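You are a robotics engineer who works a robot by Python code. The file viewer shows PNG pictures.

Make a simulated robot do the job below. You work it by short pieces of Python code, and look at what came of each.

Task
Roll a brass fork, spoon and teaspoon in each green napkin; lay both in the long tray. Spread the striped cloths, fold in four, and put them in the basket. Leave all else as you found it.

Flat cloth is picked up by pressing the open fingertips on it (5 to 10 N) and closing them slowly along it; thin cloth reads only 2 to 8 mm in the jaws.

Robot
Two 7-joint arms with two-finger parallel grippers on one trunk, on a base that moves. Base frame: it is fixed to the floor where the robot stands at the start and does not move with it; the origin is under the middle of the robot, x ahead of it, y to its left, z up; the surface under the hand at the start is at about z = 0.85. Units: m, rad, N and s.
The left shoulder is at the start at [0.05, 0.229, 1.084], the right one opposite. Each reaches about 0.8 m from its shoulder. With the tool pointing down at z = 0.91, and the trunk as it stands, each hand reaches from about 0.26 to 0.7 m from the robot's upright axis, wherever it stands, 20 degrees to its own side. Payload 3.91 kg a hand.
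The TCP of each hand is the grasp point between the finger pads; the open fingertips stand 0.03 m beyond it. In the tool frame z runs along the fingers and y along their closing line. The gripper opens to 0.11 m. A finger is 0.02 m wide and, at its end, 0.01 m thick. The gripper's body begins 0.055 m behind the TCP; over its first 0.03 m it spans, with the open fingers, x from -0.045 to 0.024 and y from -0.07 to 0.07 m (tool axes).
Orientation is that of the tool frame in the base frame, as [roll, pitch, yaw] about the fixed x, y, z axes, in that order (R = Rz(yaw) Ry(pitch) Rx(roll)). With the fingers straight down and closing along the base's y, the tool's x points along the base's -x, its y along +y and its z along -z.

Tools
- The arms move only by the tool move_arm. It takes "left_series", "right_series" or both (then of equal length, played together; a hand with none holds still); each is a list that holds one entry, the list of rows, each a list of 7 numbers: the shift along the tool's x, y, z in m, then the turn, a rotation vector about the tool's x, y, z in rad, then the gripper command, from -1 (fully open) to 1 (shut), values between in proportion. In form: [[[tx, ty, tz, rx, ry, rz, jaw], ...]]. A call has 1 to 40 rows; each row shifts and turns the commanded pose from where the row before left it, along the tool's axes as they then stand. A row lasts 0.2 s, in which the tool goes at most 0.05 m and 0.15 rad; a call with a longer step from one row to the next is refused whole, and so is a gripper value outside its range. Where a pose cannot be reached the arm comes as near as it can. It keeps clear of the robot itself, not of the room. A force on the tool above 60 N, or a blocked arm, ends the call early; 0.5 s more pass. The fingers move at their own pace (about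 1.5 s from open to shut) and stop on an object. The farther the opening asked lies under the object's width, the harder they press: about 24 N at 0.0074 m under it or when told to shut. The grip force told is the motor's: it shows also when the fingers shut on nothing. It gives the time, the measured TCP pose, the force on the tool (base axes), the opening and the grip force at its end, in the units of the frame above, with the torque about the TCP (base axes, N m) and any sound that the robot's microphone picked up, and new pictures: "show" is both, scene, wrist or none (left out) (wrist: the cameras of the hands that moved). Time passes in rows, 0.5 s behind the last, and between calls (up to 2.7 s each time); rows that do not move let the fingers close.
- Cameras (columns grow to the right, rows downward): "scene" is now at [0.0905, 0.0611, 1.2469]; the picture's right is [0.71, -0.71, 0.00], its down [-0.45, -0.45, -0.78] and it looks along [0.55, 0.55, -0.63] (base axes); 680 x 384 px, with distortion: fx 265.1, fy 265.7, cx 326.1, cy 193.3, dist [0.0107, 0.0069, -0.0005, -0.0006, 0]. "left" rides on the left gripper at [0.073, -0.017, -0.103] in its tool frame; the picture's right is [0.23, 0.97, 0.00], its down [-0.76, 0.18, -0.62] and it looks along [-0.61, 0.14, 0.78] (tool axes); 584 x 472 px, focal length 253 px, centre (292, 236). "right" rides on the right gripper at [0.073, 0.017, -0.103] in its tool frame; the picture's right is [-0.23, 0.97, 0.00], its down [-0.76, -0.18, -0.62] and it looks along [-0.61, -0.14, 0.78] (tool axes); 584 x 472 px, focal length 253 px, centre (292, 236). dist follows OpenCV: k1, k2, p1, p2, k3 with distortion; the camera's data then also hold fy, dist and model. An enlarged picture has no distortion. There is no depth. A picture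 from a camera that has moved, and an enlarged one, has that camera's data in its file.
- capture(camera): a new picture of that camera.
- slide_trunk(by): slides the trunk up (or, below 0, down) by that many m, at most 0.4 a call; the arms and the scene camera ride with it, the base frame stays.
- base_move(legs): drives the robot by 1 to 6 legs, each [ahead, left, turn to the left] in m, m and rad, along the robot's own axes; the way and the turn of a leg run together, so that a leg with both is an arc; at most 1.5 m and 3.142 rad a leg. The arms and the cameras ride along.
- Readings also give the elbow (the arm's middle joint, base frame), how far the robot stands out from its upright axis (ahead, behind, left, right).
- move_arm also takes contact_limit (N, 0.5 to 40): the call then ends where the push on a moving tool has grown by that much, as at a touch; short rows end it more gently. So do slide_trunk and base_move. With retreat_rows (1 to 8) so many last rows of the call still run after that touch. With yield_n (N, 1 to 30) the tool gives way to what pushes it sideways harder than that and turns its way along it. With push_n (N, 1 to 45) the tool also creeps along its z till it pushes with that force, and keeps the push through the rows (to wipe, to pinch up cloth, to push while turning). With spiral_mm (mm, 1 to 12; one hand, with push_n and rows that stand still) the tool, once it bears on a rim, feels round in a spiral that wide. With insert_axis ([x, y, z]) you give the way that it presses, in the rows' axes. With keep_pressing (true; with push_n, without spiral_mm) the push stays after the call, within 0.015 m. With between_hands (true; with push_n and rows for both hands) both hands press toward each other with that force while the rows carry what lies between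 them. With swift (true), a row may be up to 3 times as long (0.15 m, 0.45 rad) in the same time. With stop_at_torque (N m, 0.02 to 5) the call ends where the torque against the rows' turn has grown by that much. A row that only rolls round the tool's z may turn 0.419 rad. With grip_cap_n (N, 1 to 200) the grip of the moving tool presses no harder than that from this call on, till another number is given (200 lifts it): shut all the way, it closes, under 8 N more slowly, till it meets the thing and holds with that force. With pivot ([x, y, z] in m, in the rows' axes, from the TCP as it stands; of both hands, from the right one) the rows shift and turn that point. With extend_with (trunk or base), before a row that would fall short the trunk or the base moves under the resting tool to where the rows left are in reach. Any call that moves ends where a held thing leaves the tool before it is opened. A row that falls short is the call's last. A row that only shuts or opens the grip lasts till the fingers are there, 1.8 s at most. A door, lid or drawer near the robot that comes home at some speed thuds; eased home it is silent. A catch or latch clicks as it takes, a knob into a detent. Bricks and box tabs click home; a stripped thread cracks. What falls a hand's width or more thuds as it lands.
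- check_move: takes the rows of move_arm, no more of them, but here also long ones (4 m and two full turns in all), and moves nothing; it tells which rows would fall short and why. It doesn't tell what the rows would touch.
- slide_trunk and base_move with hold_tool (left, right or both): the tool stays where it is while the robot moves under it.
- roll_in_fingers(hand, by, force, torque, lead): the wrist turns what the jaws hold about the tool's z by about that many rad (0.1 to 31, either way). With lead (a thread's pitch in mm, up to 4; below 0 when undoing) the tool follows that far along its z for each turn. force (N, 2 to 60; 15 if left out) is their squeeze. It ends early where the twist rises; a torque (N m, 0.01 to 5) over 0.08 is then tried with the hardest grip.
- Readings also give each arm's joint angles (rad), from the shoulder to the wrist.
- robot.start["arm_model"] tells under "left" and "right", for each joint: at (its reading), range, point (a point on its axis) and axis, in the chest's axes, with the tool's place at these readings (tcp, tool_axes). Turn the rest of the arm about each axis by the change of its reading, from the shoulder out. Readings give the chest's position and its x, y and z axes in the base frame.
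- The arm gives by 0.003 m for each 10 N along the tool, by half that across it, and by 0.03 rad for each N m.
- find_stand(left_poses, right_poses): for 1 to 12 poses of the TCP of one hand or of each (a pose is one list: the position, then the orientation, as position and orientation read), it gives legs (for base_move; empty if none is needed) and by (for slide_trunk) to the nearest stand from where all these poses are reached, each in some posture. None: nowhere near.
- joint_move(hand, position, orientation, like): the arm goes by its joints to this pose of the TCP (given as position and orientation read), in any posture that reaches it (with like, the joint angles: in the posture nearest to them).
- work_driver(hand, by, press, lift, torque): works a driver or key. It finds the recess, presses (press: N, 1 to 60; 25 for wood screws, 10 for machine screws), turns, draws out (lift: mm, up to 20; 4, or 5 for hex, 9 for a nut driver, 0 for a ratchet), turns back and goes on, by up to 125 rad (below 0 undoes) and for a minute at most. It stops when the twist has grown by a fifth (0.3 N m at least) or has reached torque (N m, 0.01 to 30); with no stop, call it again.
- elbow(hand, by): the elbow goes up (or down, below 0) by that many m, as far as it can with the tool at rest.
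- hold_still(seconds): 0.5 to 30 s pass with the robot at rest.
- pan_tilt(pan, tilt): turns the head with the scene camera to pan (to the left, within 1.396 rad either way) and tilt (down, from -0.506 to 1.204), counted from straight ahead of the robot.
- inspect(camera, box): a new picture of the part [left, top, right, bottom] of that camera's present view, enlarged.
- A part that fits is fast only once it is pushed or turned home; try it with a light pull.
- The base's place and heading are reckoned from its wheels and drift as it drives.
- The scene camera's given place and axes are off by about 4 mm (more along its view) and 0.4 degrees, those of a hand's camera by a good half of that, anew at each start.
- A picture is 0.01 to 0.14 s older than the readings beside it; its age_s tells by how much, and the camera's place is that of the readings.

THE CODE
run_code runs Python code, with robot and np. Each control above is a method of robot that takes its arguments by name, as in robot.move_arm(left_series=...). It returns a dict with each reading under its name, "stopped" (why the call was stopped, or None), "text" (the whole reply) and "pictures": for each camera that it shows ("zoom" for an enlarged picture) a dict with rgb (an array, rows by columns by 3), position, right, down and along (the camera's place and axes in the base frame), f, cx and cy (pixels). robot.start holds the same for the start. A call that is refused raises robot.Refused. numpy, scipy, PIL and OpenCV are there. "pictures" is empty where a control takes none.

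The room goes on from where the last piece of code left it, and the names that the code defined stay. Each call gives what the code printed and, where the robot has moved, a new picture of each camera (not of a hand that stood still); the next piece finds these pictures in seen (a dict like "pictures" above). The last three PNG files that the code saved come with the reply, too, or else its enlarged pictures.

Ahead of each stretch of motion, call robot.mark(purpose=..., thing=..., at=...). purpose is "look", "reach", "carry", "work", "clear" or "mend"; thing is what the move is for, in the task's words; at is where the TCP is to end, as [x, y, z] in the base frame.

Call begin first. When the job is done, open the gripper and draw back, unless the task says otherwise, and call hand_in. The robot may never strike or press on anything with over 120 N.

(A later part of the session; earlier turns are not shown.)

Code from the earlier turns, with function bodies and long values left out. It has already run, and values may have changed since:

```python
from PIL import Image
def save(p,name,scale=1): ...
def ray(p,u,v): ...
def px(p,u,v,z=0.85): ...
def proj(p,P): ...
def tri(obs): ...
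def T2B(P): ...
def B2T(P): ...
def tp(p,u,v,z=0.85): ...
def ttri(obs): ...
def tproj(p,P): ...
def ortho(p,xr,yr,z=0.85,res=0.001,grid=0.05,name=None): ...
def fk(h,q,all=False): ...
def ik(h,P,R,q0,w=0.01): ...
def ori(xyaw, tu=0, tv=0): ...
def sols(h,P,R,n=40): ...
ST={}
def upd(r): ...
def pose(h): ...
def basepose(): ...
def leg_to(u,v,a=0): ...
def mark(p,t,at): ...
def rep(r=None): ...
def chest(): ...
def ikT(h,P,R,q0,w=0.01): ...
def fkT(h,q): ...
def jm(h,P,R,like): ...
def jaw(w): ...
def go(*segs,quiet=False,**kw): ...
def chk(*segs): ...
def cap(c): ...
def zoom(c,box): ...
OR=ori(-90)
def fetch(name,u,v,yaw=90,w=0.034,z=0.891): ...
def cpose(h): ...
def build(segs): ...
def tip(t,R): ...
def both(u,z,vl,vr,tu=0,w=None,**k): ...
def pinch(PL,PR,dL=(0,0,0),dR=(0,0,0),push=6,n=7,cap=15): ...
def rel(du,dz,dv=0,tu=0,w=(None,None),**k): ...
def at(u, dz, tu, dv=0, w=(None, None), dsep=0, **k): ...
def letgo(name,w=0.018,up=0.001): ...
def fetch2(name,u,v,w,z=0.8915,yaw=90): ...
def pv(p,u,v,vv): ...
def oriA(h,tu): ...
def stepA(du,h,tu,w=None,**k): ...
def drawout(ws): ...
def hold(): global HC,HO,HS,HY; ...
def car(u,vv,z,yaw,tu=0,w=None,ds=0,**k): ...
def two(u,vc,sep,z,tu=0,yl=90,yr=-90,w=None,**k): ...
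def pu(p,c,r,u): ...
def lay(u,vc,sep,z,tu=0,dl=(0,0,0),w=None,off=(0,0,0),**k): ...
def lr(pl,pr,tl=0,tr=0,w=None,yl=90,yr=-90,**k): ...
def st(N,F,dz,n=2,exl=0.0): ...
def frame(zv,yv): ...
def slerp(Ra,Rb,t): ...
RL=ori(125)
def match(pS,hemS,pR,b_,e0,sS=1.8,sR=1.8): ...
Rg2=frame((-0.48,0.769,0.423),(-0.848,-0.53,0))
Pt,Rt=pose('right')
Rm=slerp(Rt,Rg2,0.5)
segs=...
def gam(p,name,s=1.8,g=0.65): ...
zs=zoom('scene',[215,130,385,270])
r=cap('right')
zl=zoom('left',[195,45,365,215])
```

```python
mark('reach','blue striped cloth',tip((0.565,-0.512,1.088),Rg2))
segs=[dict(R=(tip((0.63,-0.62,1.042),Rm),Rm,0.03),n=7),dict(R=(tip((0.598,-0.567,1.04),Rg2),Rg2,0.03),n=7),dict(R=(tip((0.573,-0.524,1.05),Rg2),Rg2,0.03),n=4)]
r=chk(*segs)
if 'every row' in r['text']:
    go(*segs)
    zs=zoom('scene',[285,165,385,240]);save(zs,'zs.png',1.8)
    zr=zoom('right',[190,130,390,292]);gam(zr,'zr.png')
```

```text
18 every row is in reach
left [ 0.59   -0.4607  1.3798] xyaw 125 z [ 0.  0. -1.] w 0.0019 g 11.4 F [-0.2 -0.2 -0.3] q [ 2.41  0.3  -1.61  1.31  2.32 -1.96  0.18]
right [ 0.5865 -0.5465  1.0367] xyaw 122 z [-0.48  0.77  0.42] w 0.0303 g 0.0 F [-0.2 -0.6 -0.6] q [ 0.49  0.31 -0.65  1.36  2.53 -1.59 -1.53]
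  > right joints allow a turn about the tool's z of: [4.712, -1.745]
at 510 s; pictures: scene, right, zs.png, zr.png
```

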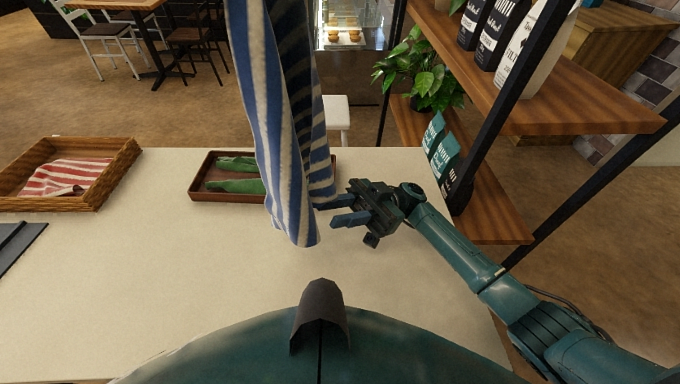

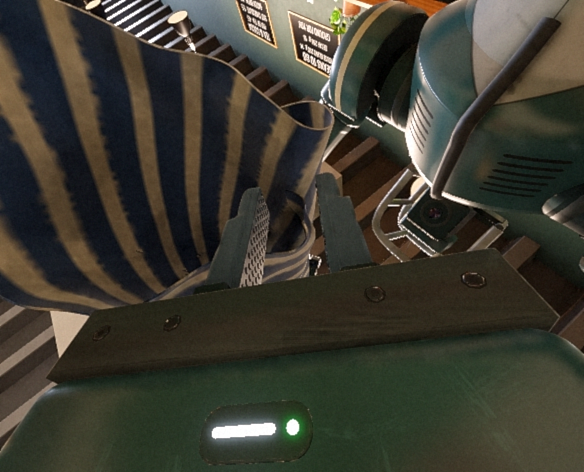

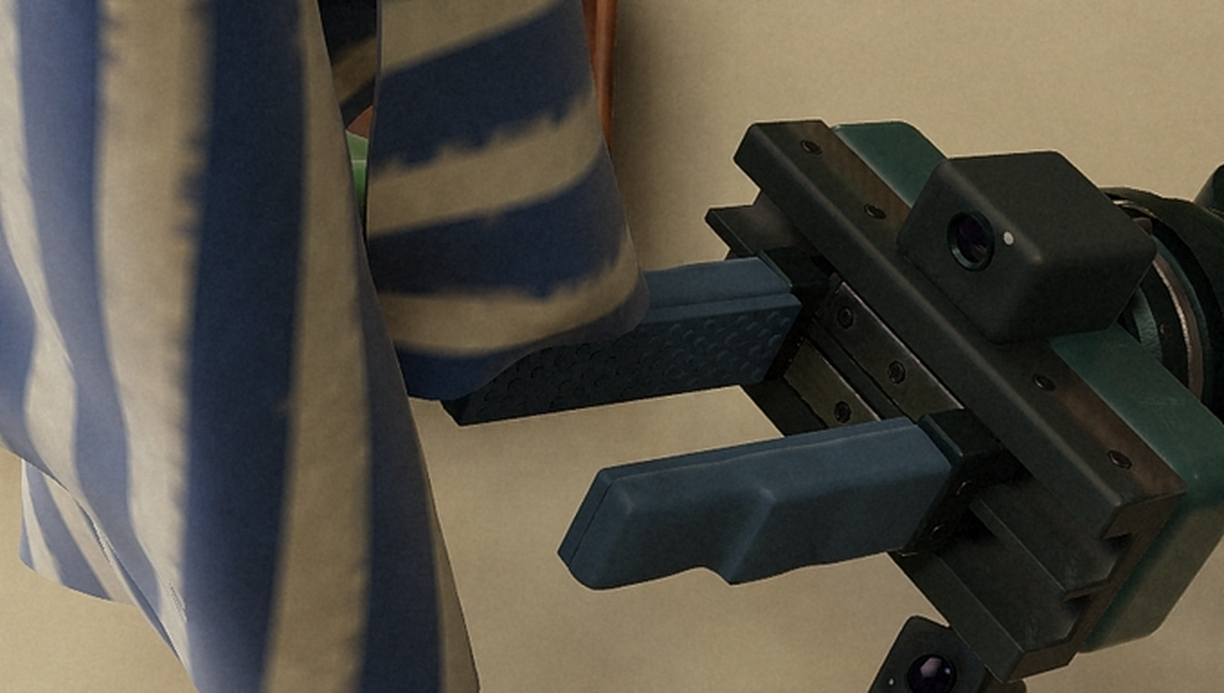

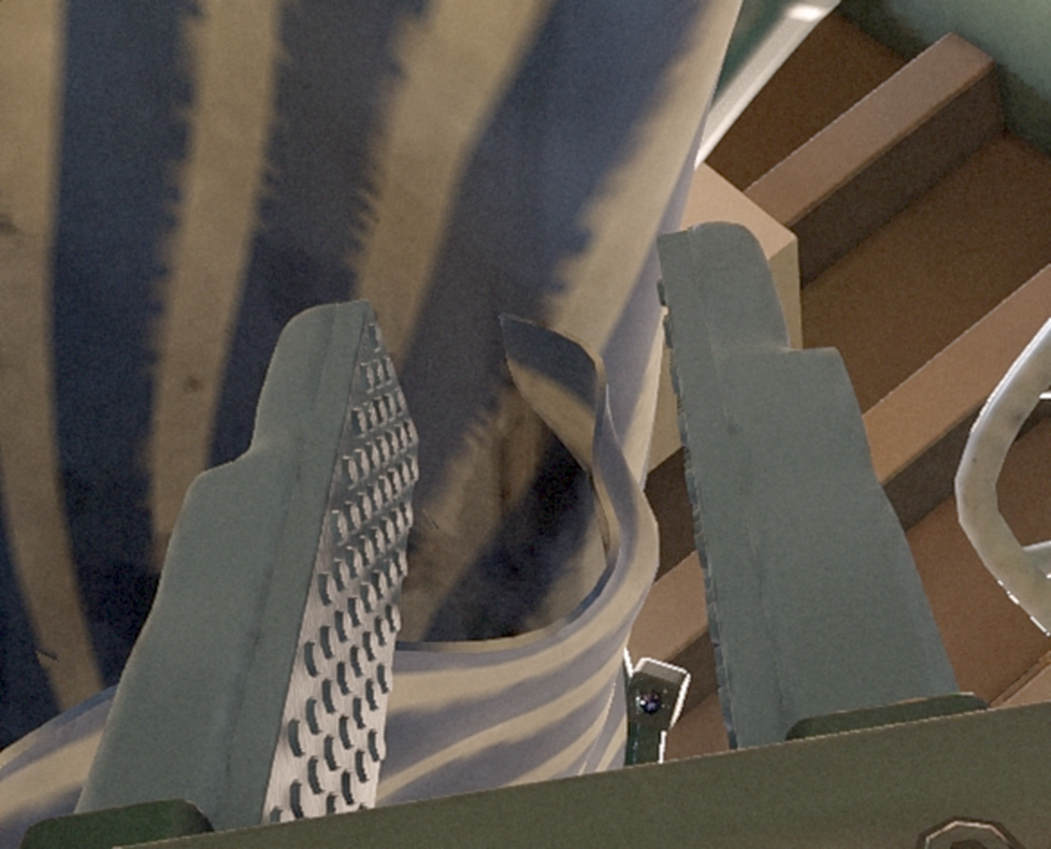

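```python
Pt,Rt=pose('right');Tt=Pt+0.03*Rt[:,2]
hemS=np.array([(380,385),(412,397),(455,398),(500,370),(540,350),(600,338),(635,325),(648,298),(640,270)],float)
for b_ in ((597,355),(597,450),(615,560),(560,628),(480,645)):
    m=match(zs,hemS,zr,b_,np.zeros(4));print(b_,[(float(x[0]),np.array(x[1]),Rt.T@(np.array(x[1])-Tt),np.array(x[2])) for x in m[:1]])
for b_ in ((503,316),(597,355),(597,450)):
    for zz in (1.076,1.08): P=tp(zr,b_[0]/1.8,b_[1]/1.8,zz);print(b_,P,Rt.T@(P-Tt))
```

```text
(597, 355) [(0.3, array([ 0.5605, -0.5142,  1.0729]), array([-0.0156,  0.005 ,  0.0226]), array([475., 385.]))]
(597, 450) [(1.1, array([ 0.5702, -0.5269,  1.0706]), array([-0.0202,  0.0035,  0.0072]), array([556., 347.]))]
(615, 560) [(0.5, array([ 0.5783, -0.5408,  1.0696]), array([-0.026 ,  0.004 , -0.0078]), array([641., 313.]))]
(560, 628) [(11.5, array([ 0.588 , -0.5419,  1.0701]), array([-0.029 , -0.0037, -0.0131]), array([640., 270.]))]
(480, 645) [(9.7, array([ 0.5972, -0.5424,  1.0596]), array([-0.0217, -0.0112, -0.0223]), array([640., 270.]))]
(503, 316) [ 0.5648 -0.4975  1.076 ] [-0.0134 -0.0074  0.0347]
(503, 316) [ 0.5637 -0.4945  1.08  ] [-0.0157 -0.0081  0.0392]
(597, 355) [ 0.5595 -0.5122  1.076 ] [-0.0175  0.0048  0.0259]
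(597, 355) [ 0.5583 -0.5096  1.08  ] [-0.0199  0.0045  0.0302]
(597, 450) [ 0.5688 -0.5238  1.076 ] [-0.0236  0.0031  0.0125]
(597, 450) [ 0.5678 -0.5215  1.08  ] [-0.0262  0.0027  0.0164]
at 510 s; pictures: none, as the robot has not moved
```

```python
T1=Tt+Rt@np.array((-0.006,0.002,0.026));T2=Tt+Rt@np.array((-0.023,0.002,0.031))
go(dict(R=(tip(T1,Rg2),Rg2,0.028),n=3),dict(R=(tip(T2,Rg2),Rg2,0.028),n=3),dict(R=(None,None,0.0),n=4,ramp=True),dict(R=(None,),n=2),grip_cap_n=22)
zs=zoom('scene',[285,150,385,225]);save(zs,'zs.png',1.6)
zr=zoom('right',[210,130,370,259]);gam(zr,'zr.png',1.5)
```

```text
left [ 0.59   -0.4607  1.3798] xyaw 125 z [ 0.  0. -1.] w 0.0019 g 11.9 F [-0.4 -0.1 -0.7] q [ 2.41  0.3  -1.61  1.31  2.32 -1.95  0.18]
right [ 0.5755 -0.5326  1.0709] xyaw 121 z [-0.48  0.77  0.43] w 0.0019 g 24.0 F [ 0.   0.1 -0.3] q [ 0.49  0.32 -0.66  1.49  2.54 -1.48 -1.47]
  > right joints allow a turn about the tool's z of: [4.712, -1.745]
at 514 s; pictures: scene, right, zs.png, zr.png
```

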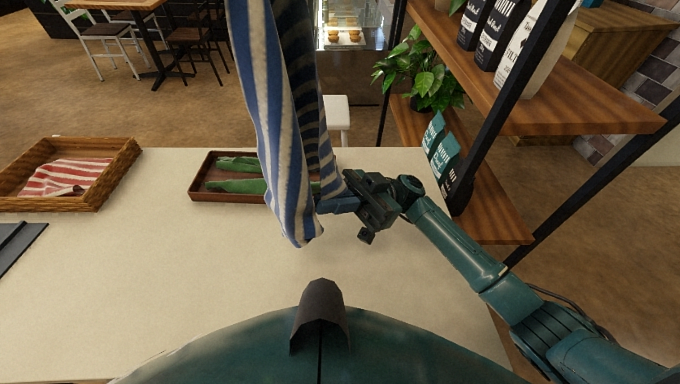

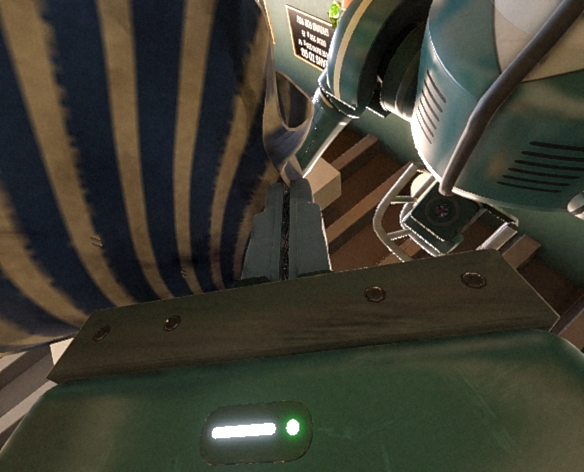

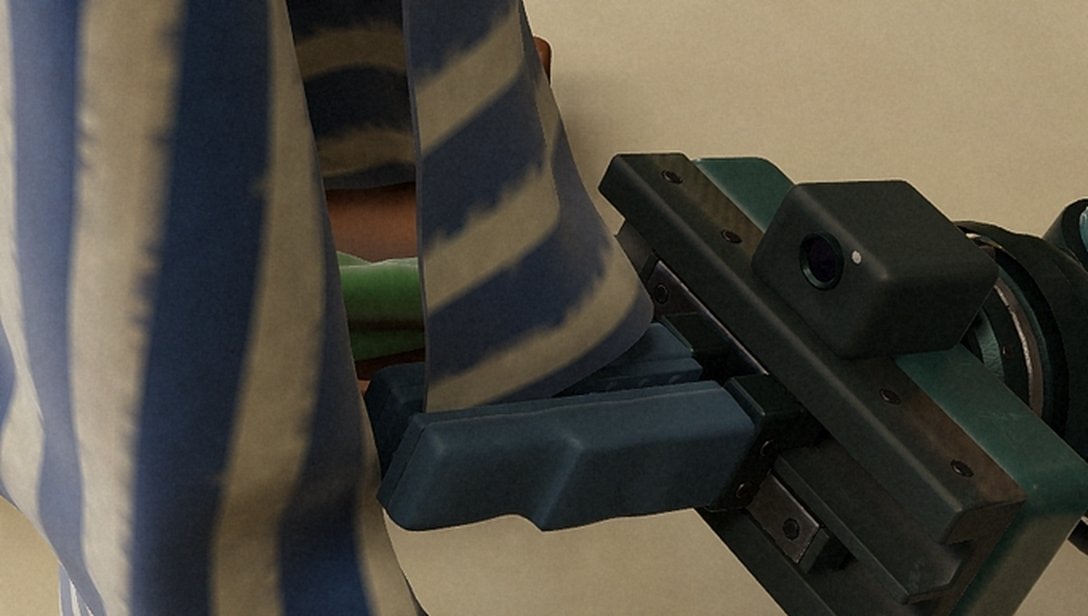

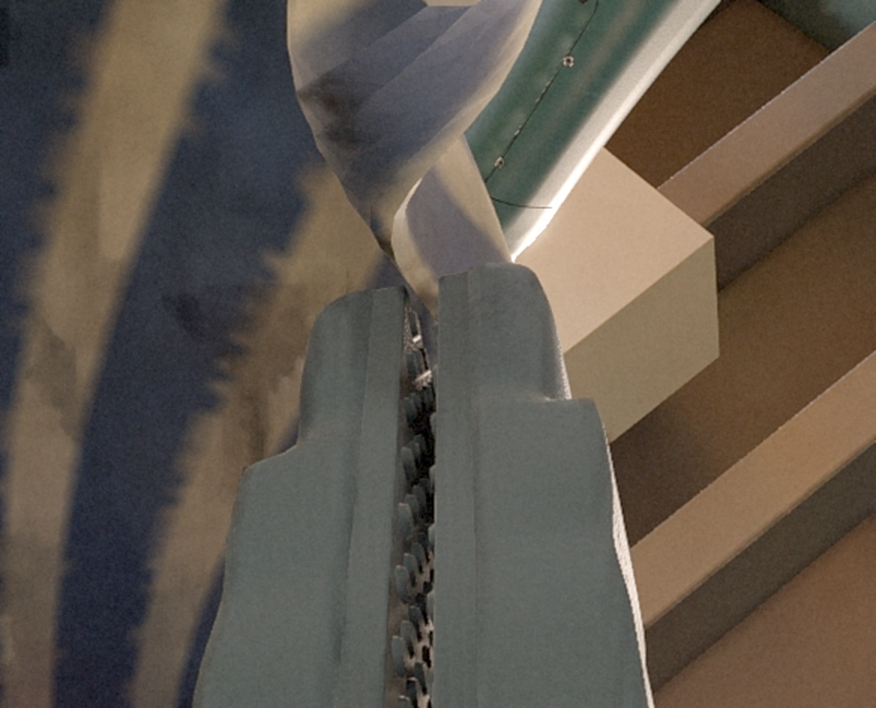

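```python
mark('work','blue striped cloth',(0.56,-0.64,1.24))
Ra=slerp(Rg2,OR,0.2)
go(dict(R=(tip((0.575,-0.565,1.095),Ra),Ra),L=(tip((0.585,-0.445,1.34),ori(118)),ori(118)),n=5),dict(R=(None,),n=1))
zs=zoom('scene',[240,130,420,260]);save(zs,'zs.png',1.6)
zr=zoom('right',[190,100,390,262]);gam(zr,'zr.png',1.5)
```

```text
left [ 0.5848 -0.4446  1.3698] xyaw 118 z [-0.  0. -1.] w 0.0019 g 11.7 F [-0.3 -0.2 -0.6] q [ 2.38  0.37 -1.58  1.39  2.3  -1.96  0.08]
right [ 0.5889 -0.591   1.0939] xyaw -178 z [-0.45  0.89  0.05] w 0.0019 g 24.0 F [-0.2  0.1 -0.5] q [ 0.63  0.61 -0.65  1.68  2.42 -1.41 -1.21]
  > left joints allow a turn about the tool's z of: [3.142, -3.316]
  > right joints allow a turn about the tool's z of: [4.538, -2.094]
at 516 s; pictures: scene, right, left, zs.png, zr.png
```

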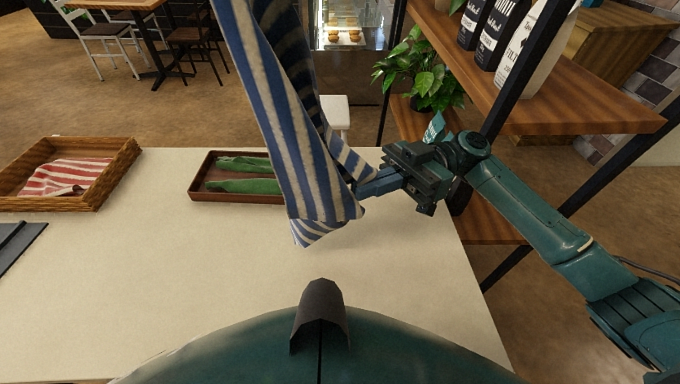

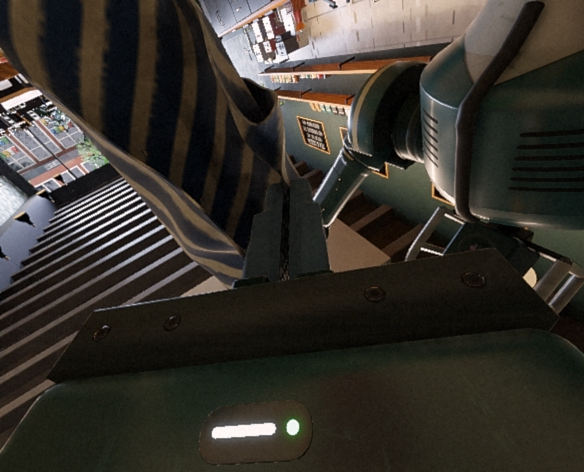

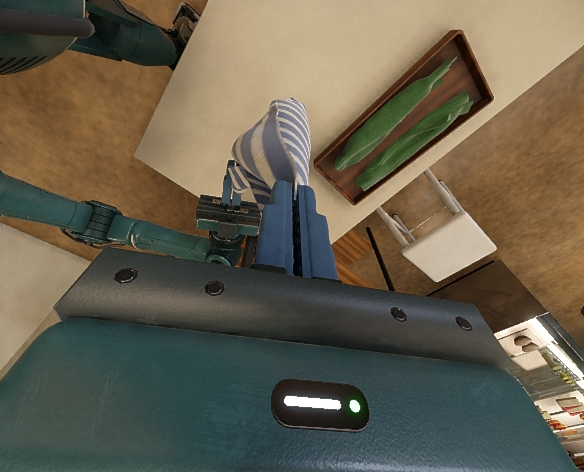

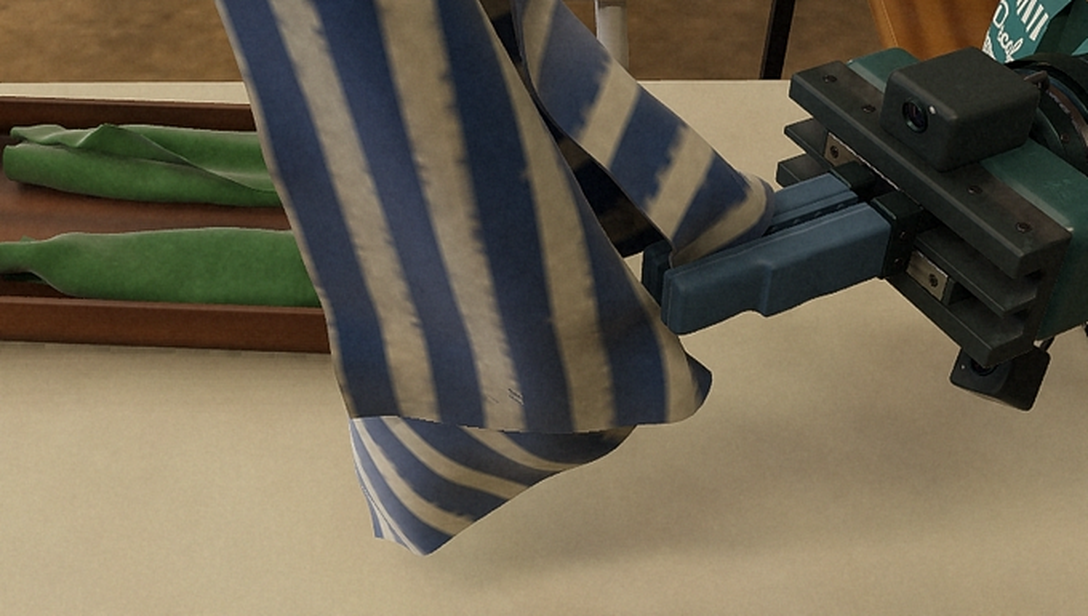

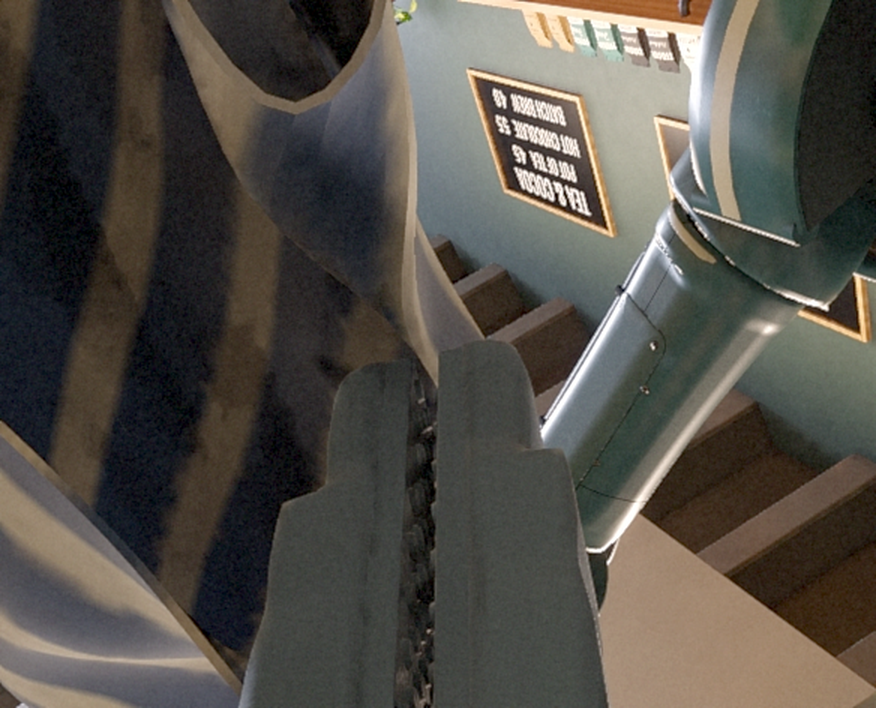

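```python
mark('mend','blue striped cloth',tip(T2-0.012*Rg2[:,2],Rg2))
T3=T2-0.012*Rg2[:,2]-0.002*Rg2[:,0]
go(dict(R=(tip(T3,Rg2),Rg2),L=(tip((0.59,-0.46,1.35),RL),RL),n=5),dict(R=(None,),n=1),dict(R=(None,None,0.016),n=4))
zs=zoom('scene',[285,150,385,225]);save(zs,'zs.png',1.6)
zr=zoom('right',[210,130,370,259]);gam(zr,'zr.png',1.5)
```

```text
left [ 0.59   -0.46    1.3806] xyaw 125 z [ 0.  0. -1.] w 0.0019 g 11.9 F [-0.3  0.  -0.4] q [ 2.4   0.3  -1.6   1.3   2.31 -1.96  0.18]
right [ 0.5808 -0.5419  1.0672] xyaw 122 z [-0.48  0.77  0.42] w 0.0159 g 0.1 F [ 0.   0.1 -0.5] q [ 0.5   0.33 -0.65  1.47  2.54 -1.52 -1.46]
  > left joints allow a turn about the tool's z of: [3.142, -3.142]
  > right joints allow a turn about the tool's z of: [4.712, -1.745]
at 519 s; pictures: scene, right, left, zs.png, zr.png
```

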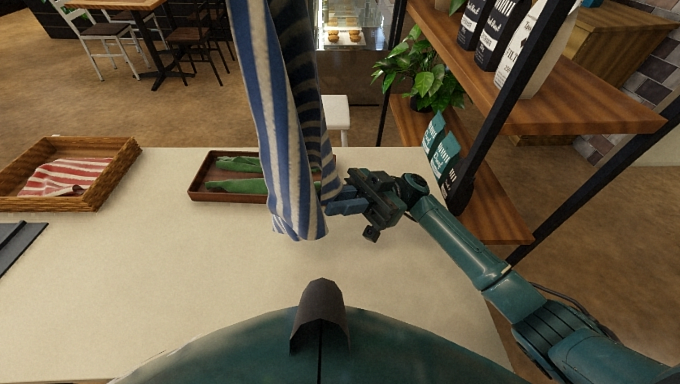

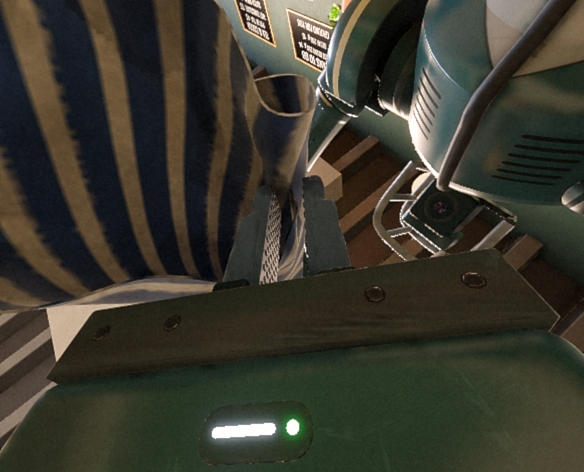

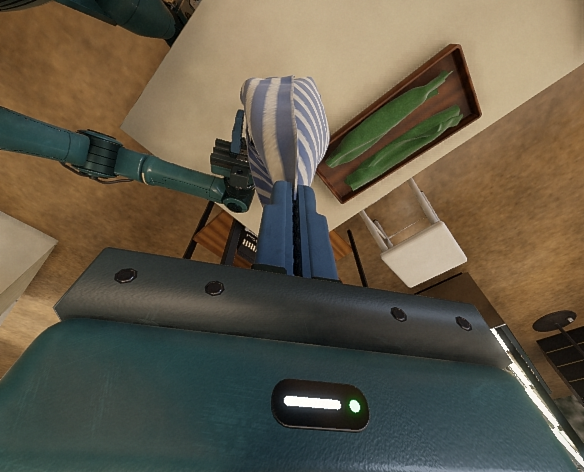

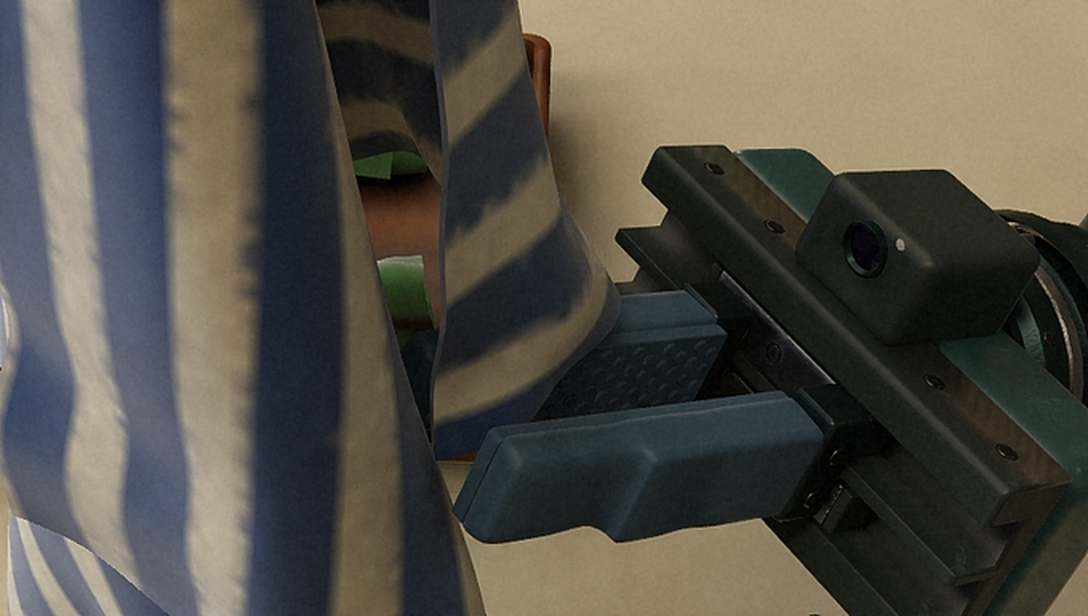

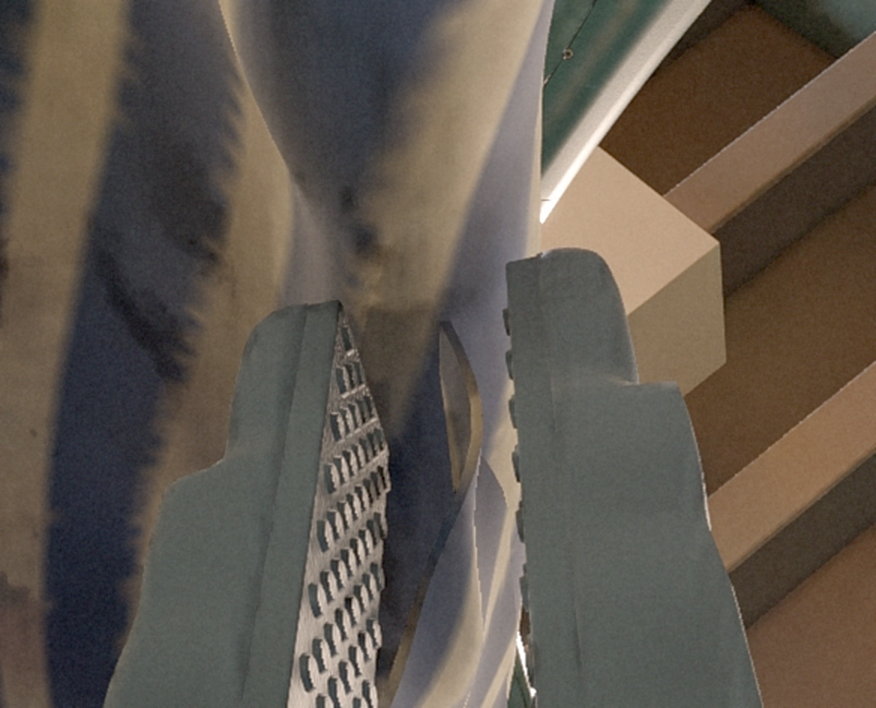

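```python
T4=T3-0.012*Rg2[:,2]-0.003*Rg2[:,0]
go(dict(R=(tip(T4,Rg2),Rg2,0.016),n=3))
zs=zoom('scene',[285,150,385,225]);save(zs,'zs.png',1.6)
zr=zoom('right',[210,130,370,259]);gam(zr,'zr.png',1.5)
zl=zoom('left',[205,80,295,153]);save(zl,'zl.png',1.3)
```

```text
left [ 0.59   -0.4599  1.3806] xyaw 125 z [ 0.  0. -1.] w 0.0019 g 11.4 F [-0.3  0.1 -0.5] q [ 2.4   0.3  -1.6   1.3   2.31 -1.96  0.18]
right [ 0.5883 -0.552   1.0647] xyaw 122 z [-0.48  0.77  0.43] w 0.0159 g 0.1 F [-0.  -0.1 -0.6] q [ 0.49  0.31 -0.6   1.43  2.53 -1.57 -1.45]
  > right joints allow a turn about the tool's z of: [4.712, -1.745]
at 523 s; pictures: scene, right, zs.png, zr.png, zl.png
```

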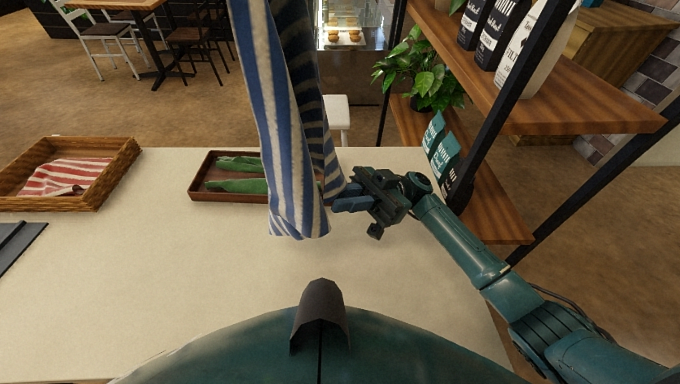

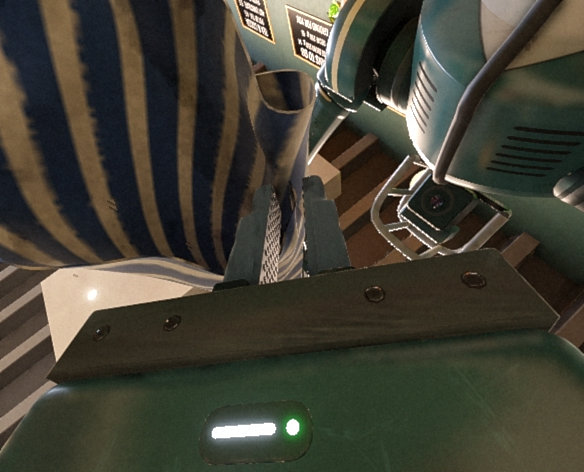

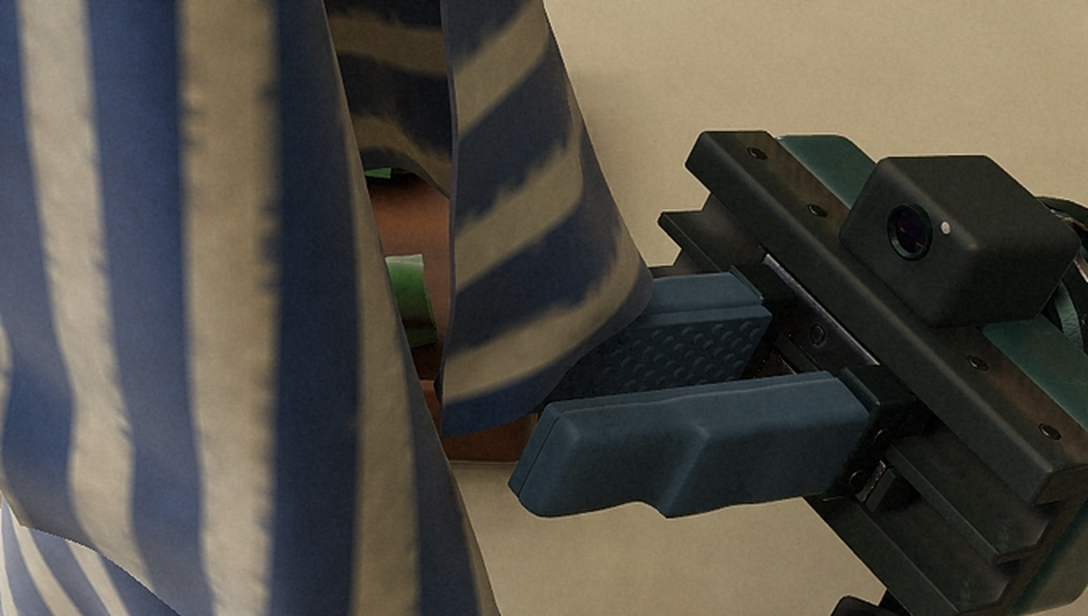

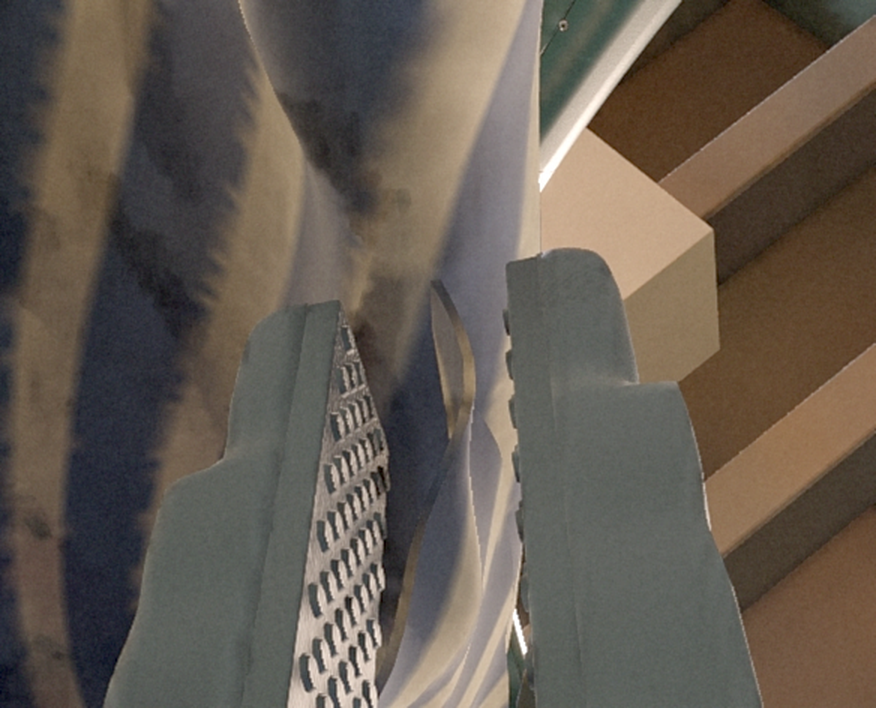

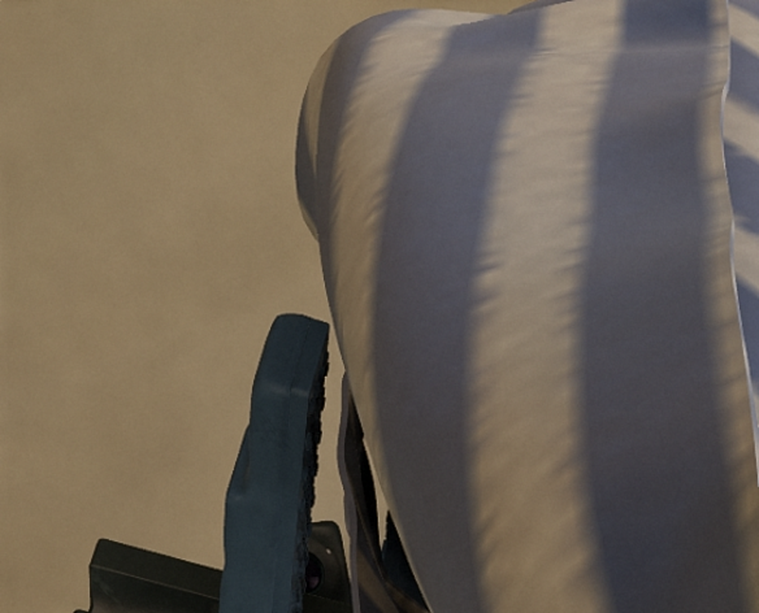

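```python
go(dict(R=(None,None,0.0),n=3,ramp=True),dict(R=(None,),n=2),grip_cap_n=22,quiet=True)
mark('work','blue striped cloth',(0.56,-0.64,1.24))
Ra=slerp(Rg2,OR,0.25)
go(dict(R=(tip((0.58,-0.585,1.105),Ra),Ra),L=(tip((0.583,-0.435,1.325),ori(115)),ori(115)),n=5))
zs=zoom('scene',[220,110,440,260]);save(zs,'zs.png',1.6)
```

```text
left [ 0.5828 -0.4355  1.355 ] xyaw 115 z [-0.  0. -1.] w 0.0019 g 12.4 F [-0.2  0.1 -0.4] q [ 2.36  0.42 -1.58  1.47  2.29 -1.92  0.05]
right [ 0.5923 -0.612   1.1069] xyaw -127 z [-0.43  0.9  -0.06] w 0.0019 g 23.8 F [-0.  -0.1 -0.6] q [ 0.65  0.64 -0.57  1.71  2.35 -1.46 -1.1 ]
  > left joints allow a turn about the tool's z of: [3.142, -3.316]
  > right joints allow a turn about the tool's z of: [4.538, -2.094]
at 527 s; pictures: scene, right, left, zs.png
```

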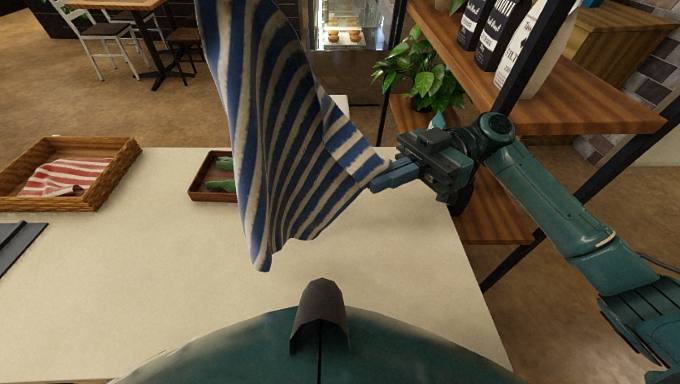

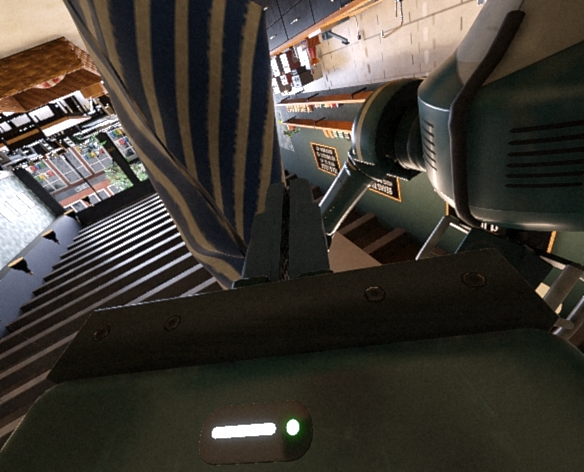

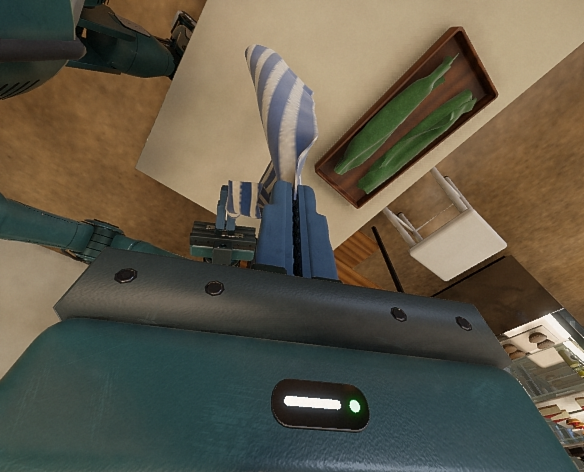

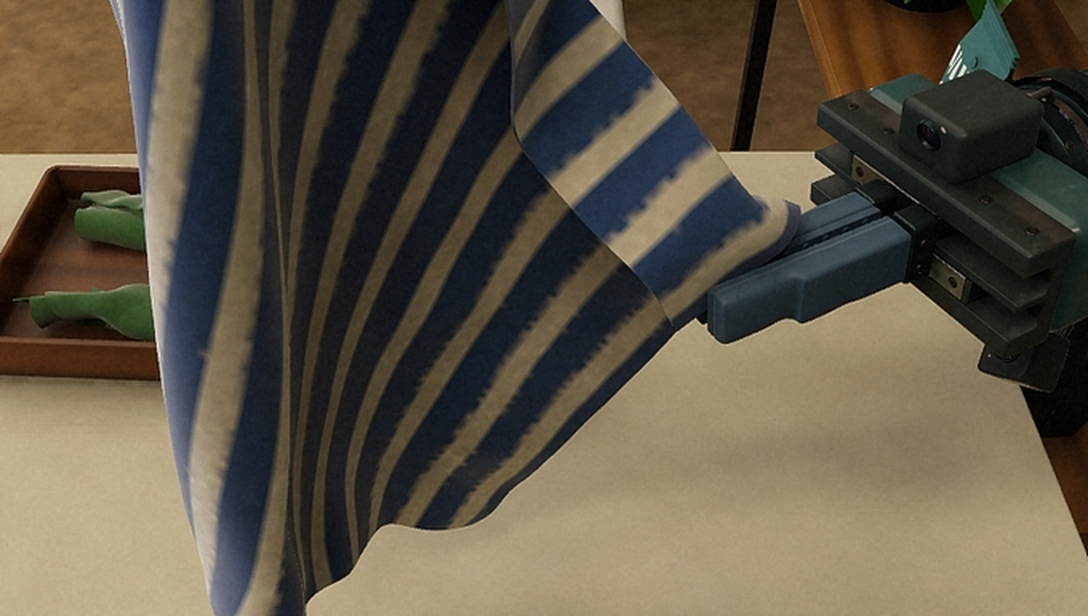

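```python
Pt,Rt=pose('right');Rf=ori(-90,-35)
Ra=slerp(Rt,Rf,0.4);Rb=slerp(Rt,Rf,0.75)
segs=[dict(R=(tip((0.58,-0.635,1.135),Ra),Ra),L=(tip((0.575,-0.41,1.29),ori(105)),ori(105)),n=5),dict(R=(tip((0.565,-0.665,1.16),Rb),Rb),L=(tip((0.57,-0.395,1.25),ori(96,-5)),ori(96,-5)),n=4),lr((0.565,-0.385,1.225),(0.54,-0.672,1.18),-8,-35,n=4)]
r=chk(*segs)
if 'every row' in r['text']:
    go(*segs)
    s=cap('scene');save(s,'s.png',2)
```

```text
13 every row is in reach
left [ 0.5688 -0.3844  1.2547] xyaw 90 z [-0.14 -0.   -0.99] w 0.0019 g 11.8 F [-0.6  0.  -0.1] q [ 2.15  0.65 -1.57  1.78  2.25 -1.85 -0.34]
right [ 0.5631 -0.672   1.2087] xyaw -90 z [-0.57  0.   -0.82] w 0.0019 g 24.0 F [-0.  -0.1 -0.7] q [ 1.9   0.63 -1.57  1.64  2.43 -2.01 -0.35]
  > left joints allow a turn about the tool's z of: [2.793, -3.84]
  > right joints allow a turn about the tool's z of: [3.84, -2.618]
at 533 s; pictures: scene, right, left, s.png
```

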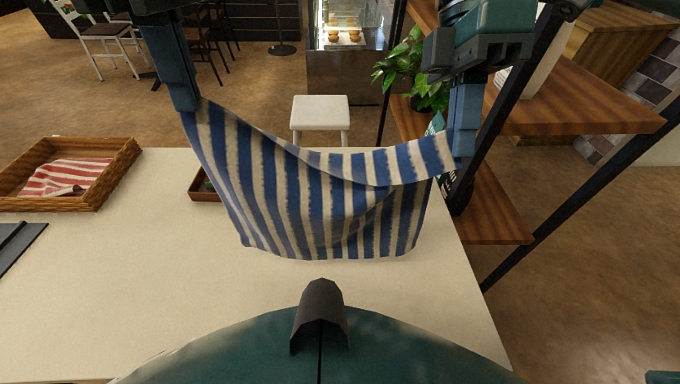

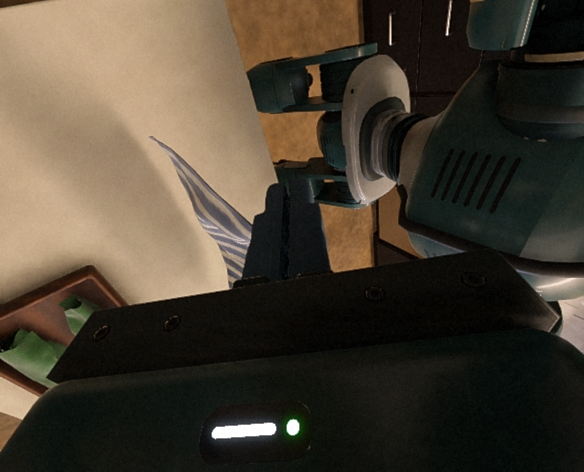

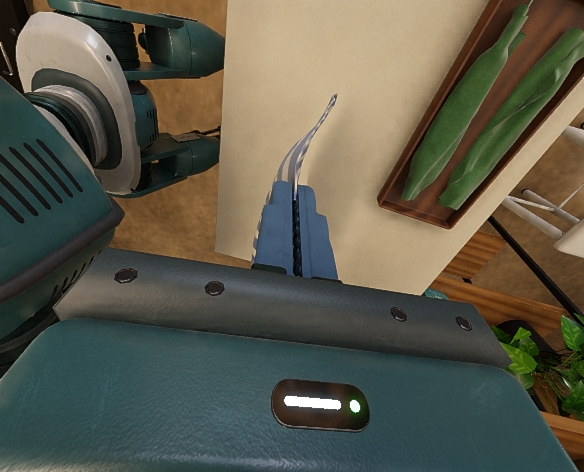

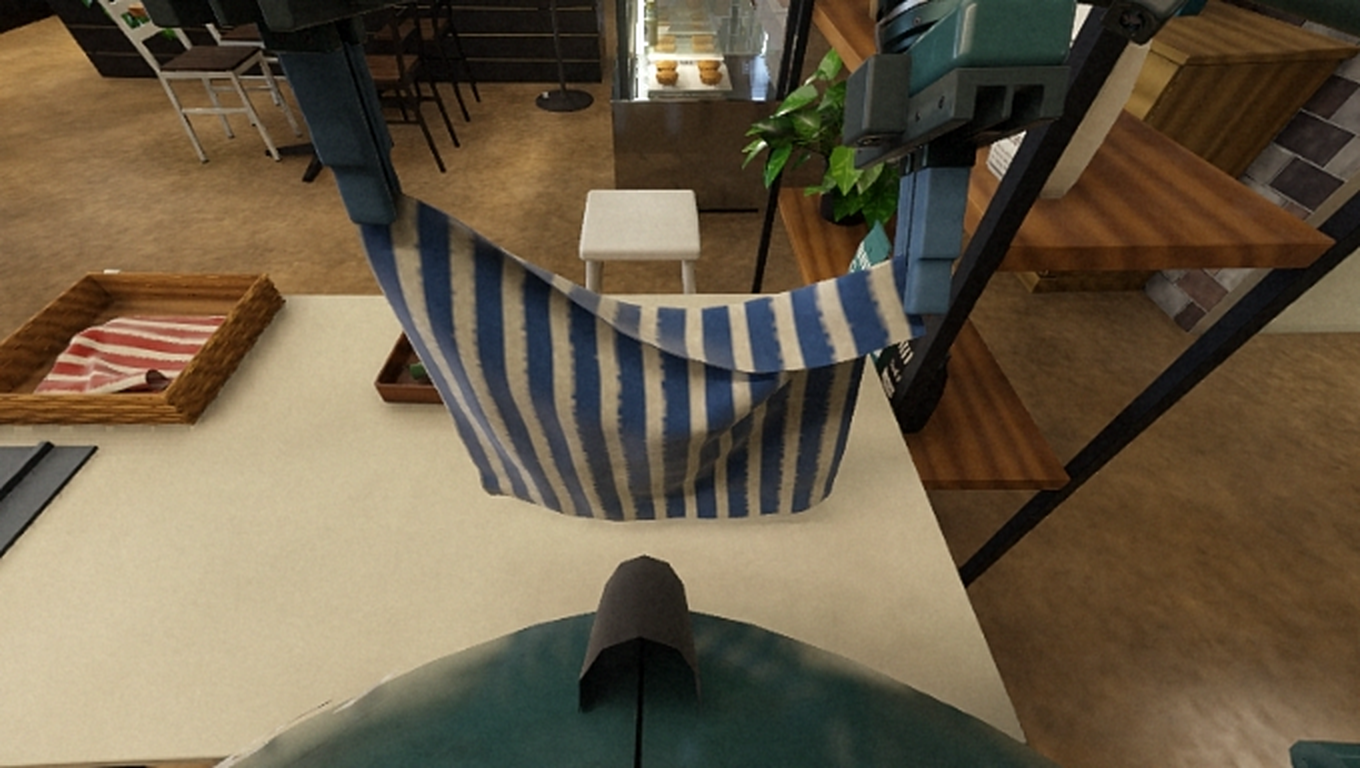

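```python
l=cap('left');r=cap('right');s=cap('scene')
print('BL',ttri([(s,242,246),(l,336,95)]),'BR',ttri([(s,414,248),(r,150,136)]))
mark('carry','blue striped cloth',(0.57,0.075,1.25))
r=upd(robot.base_move(legs=[leg_to(0.205,-0.06)]));print(basepose(),r['stopped'],pose('left')[0],pose('right')[0])
```

```text
BL (array([ 0.5835, -0.3637,  0.9284]), [array([ 1. , -0.7]), array([-0.6, -1.5])]) BR (array([ 0.5797, -0.6889,  0.9261]), [array([-1. , -0.6]), array([ 0.2, -1.7])])
[ 0.2129 -0.0601 -0.0061] None [0.5712 0.0749 1.2545] [ 0.5631 -0.212   1.2082]
at 539 s; pictures: scene, right, left
```

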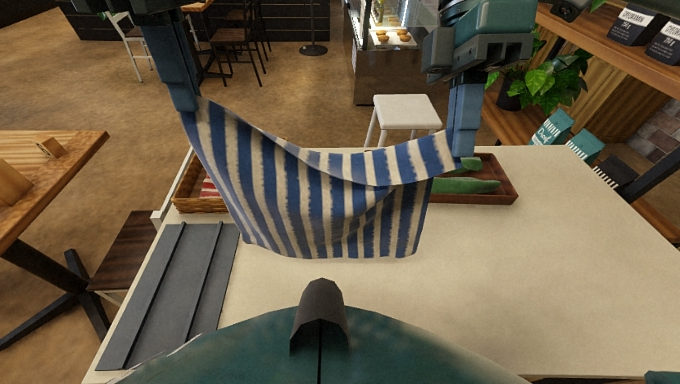

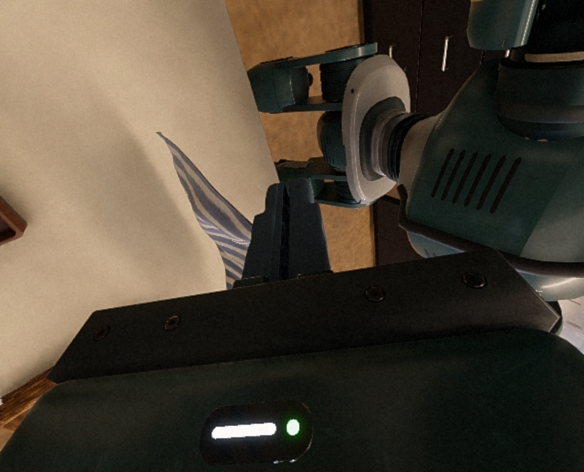

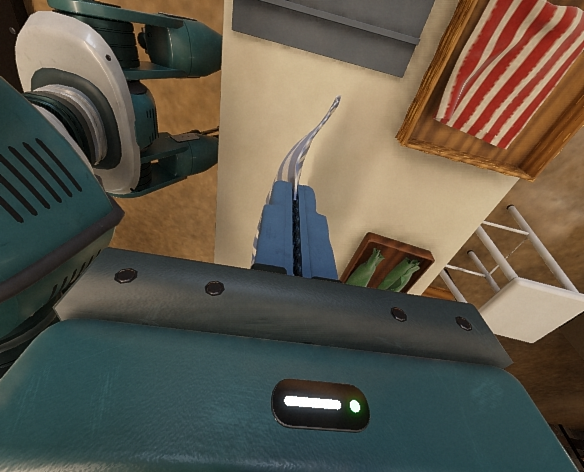

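```python
import inspect as _i
print(pose('left'),pose('right'))
p=cap('scene'); save(p,'s.png',2)
```

```text
(array([0.5712, 0.0749, 1.2545]), array([[ 0.0079,  0.9894, -0.1451],
       [ 1.    , -0.0081, -0.0008],
       [-0.002 , -0.1451, -0.9894]])) (array([ 0.5631, -0.212 ,  1.2082]), array([[-0.0073, -0.8181, -0.575 ],
       [-1.    ,  0.0048,  0.0058],
       [-0.002 ,  0.575 , -0.8182]]))
at 540 s; pictures: s.png
```

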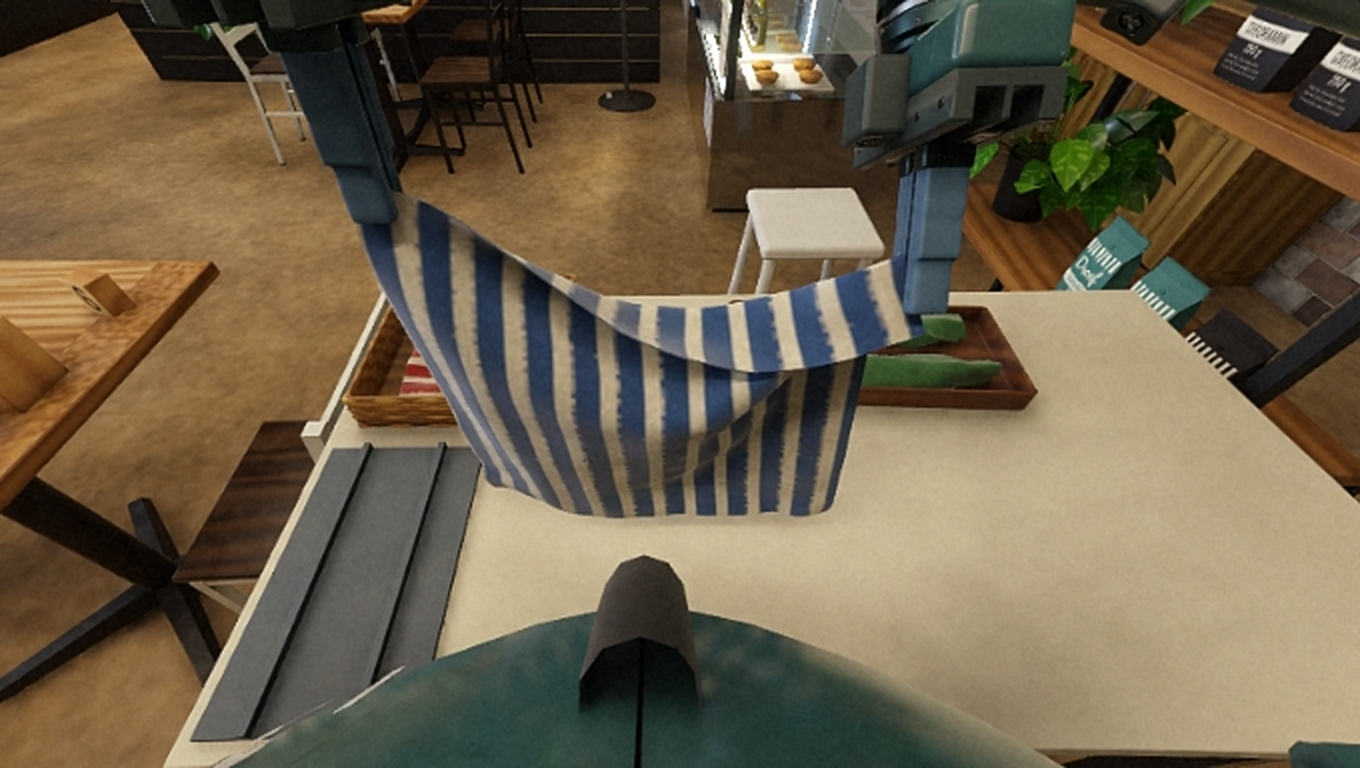

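```python
pl=cap('left');pr=cap('right');gam(pl,'l.png',2,0.7);gam(pr,'r.png',2,0.7)
print(basepose(), ST['left_opening'] if 'left_opening' in ST else [k for k in ST])
```

```text
[ 0.2129 -0.0601 -0.0061] ['stopped', 'text', 'clock', 'left_position', 'left_orientation', 'left_wrist_force', 'left_wrist_torque', 'left_width', 'left_grasp_force', 'left_joint angles', 'left_elbow', 'right_position', 'right_orientation', 'right_wrist_force', 'right_wrist_torque', 'right_width', 'right_grasp_force', 'right_joint angles', 'right_elbow', 'trunk travel left (down, up)', 'robot x, y, heading', 'stands out', 'chest position', 'chest axes', 'head pan, tilt', 'arm_model', "left joints allow a turn about the tool's z of", 'left_mean force', 'right_mean force', 'stopped in row 6 (left hand)', 'stopped in row 4 (left hand)', "right joints allow a turn about the tool's z of", 'stopped in row 4 (right hand)', 'stopped in row 5 (left hand)']
at 540 s; pictures: l.png, r.png
```

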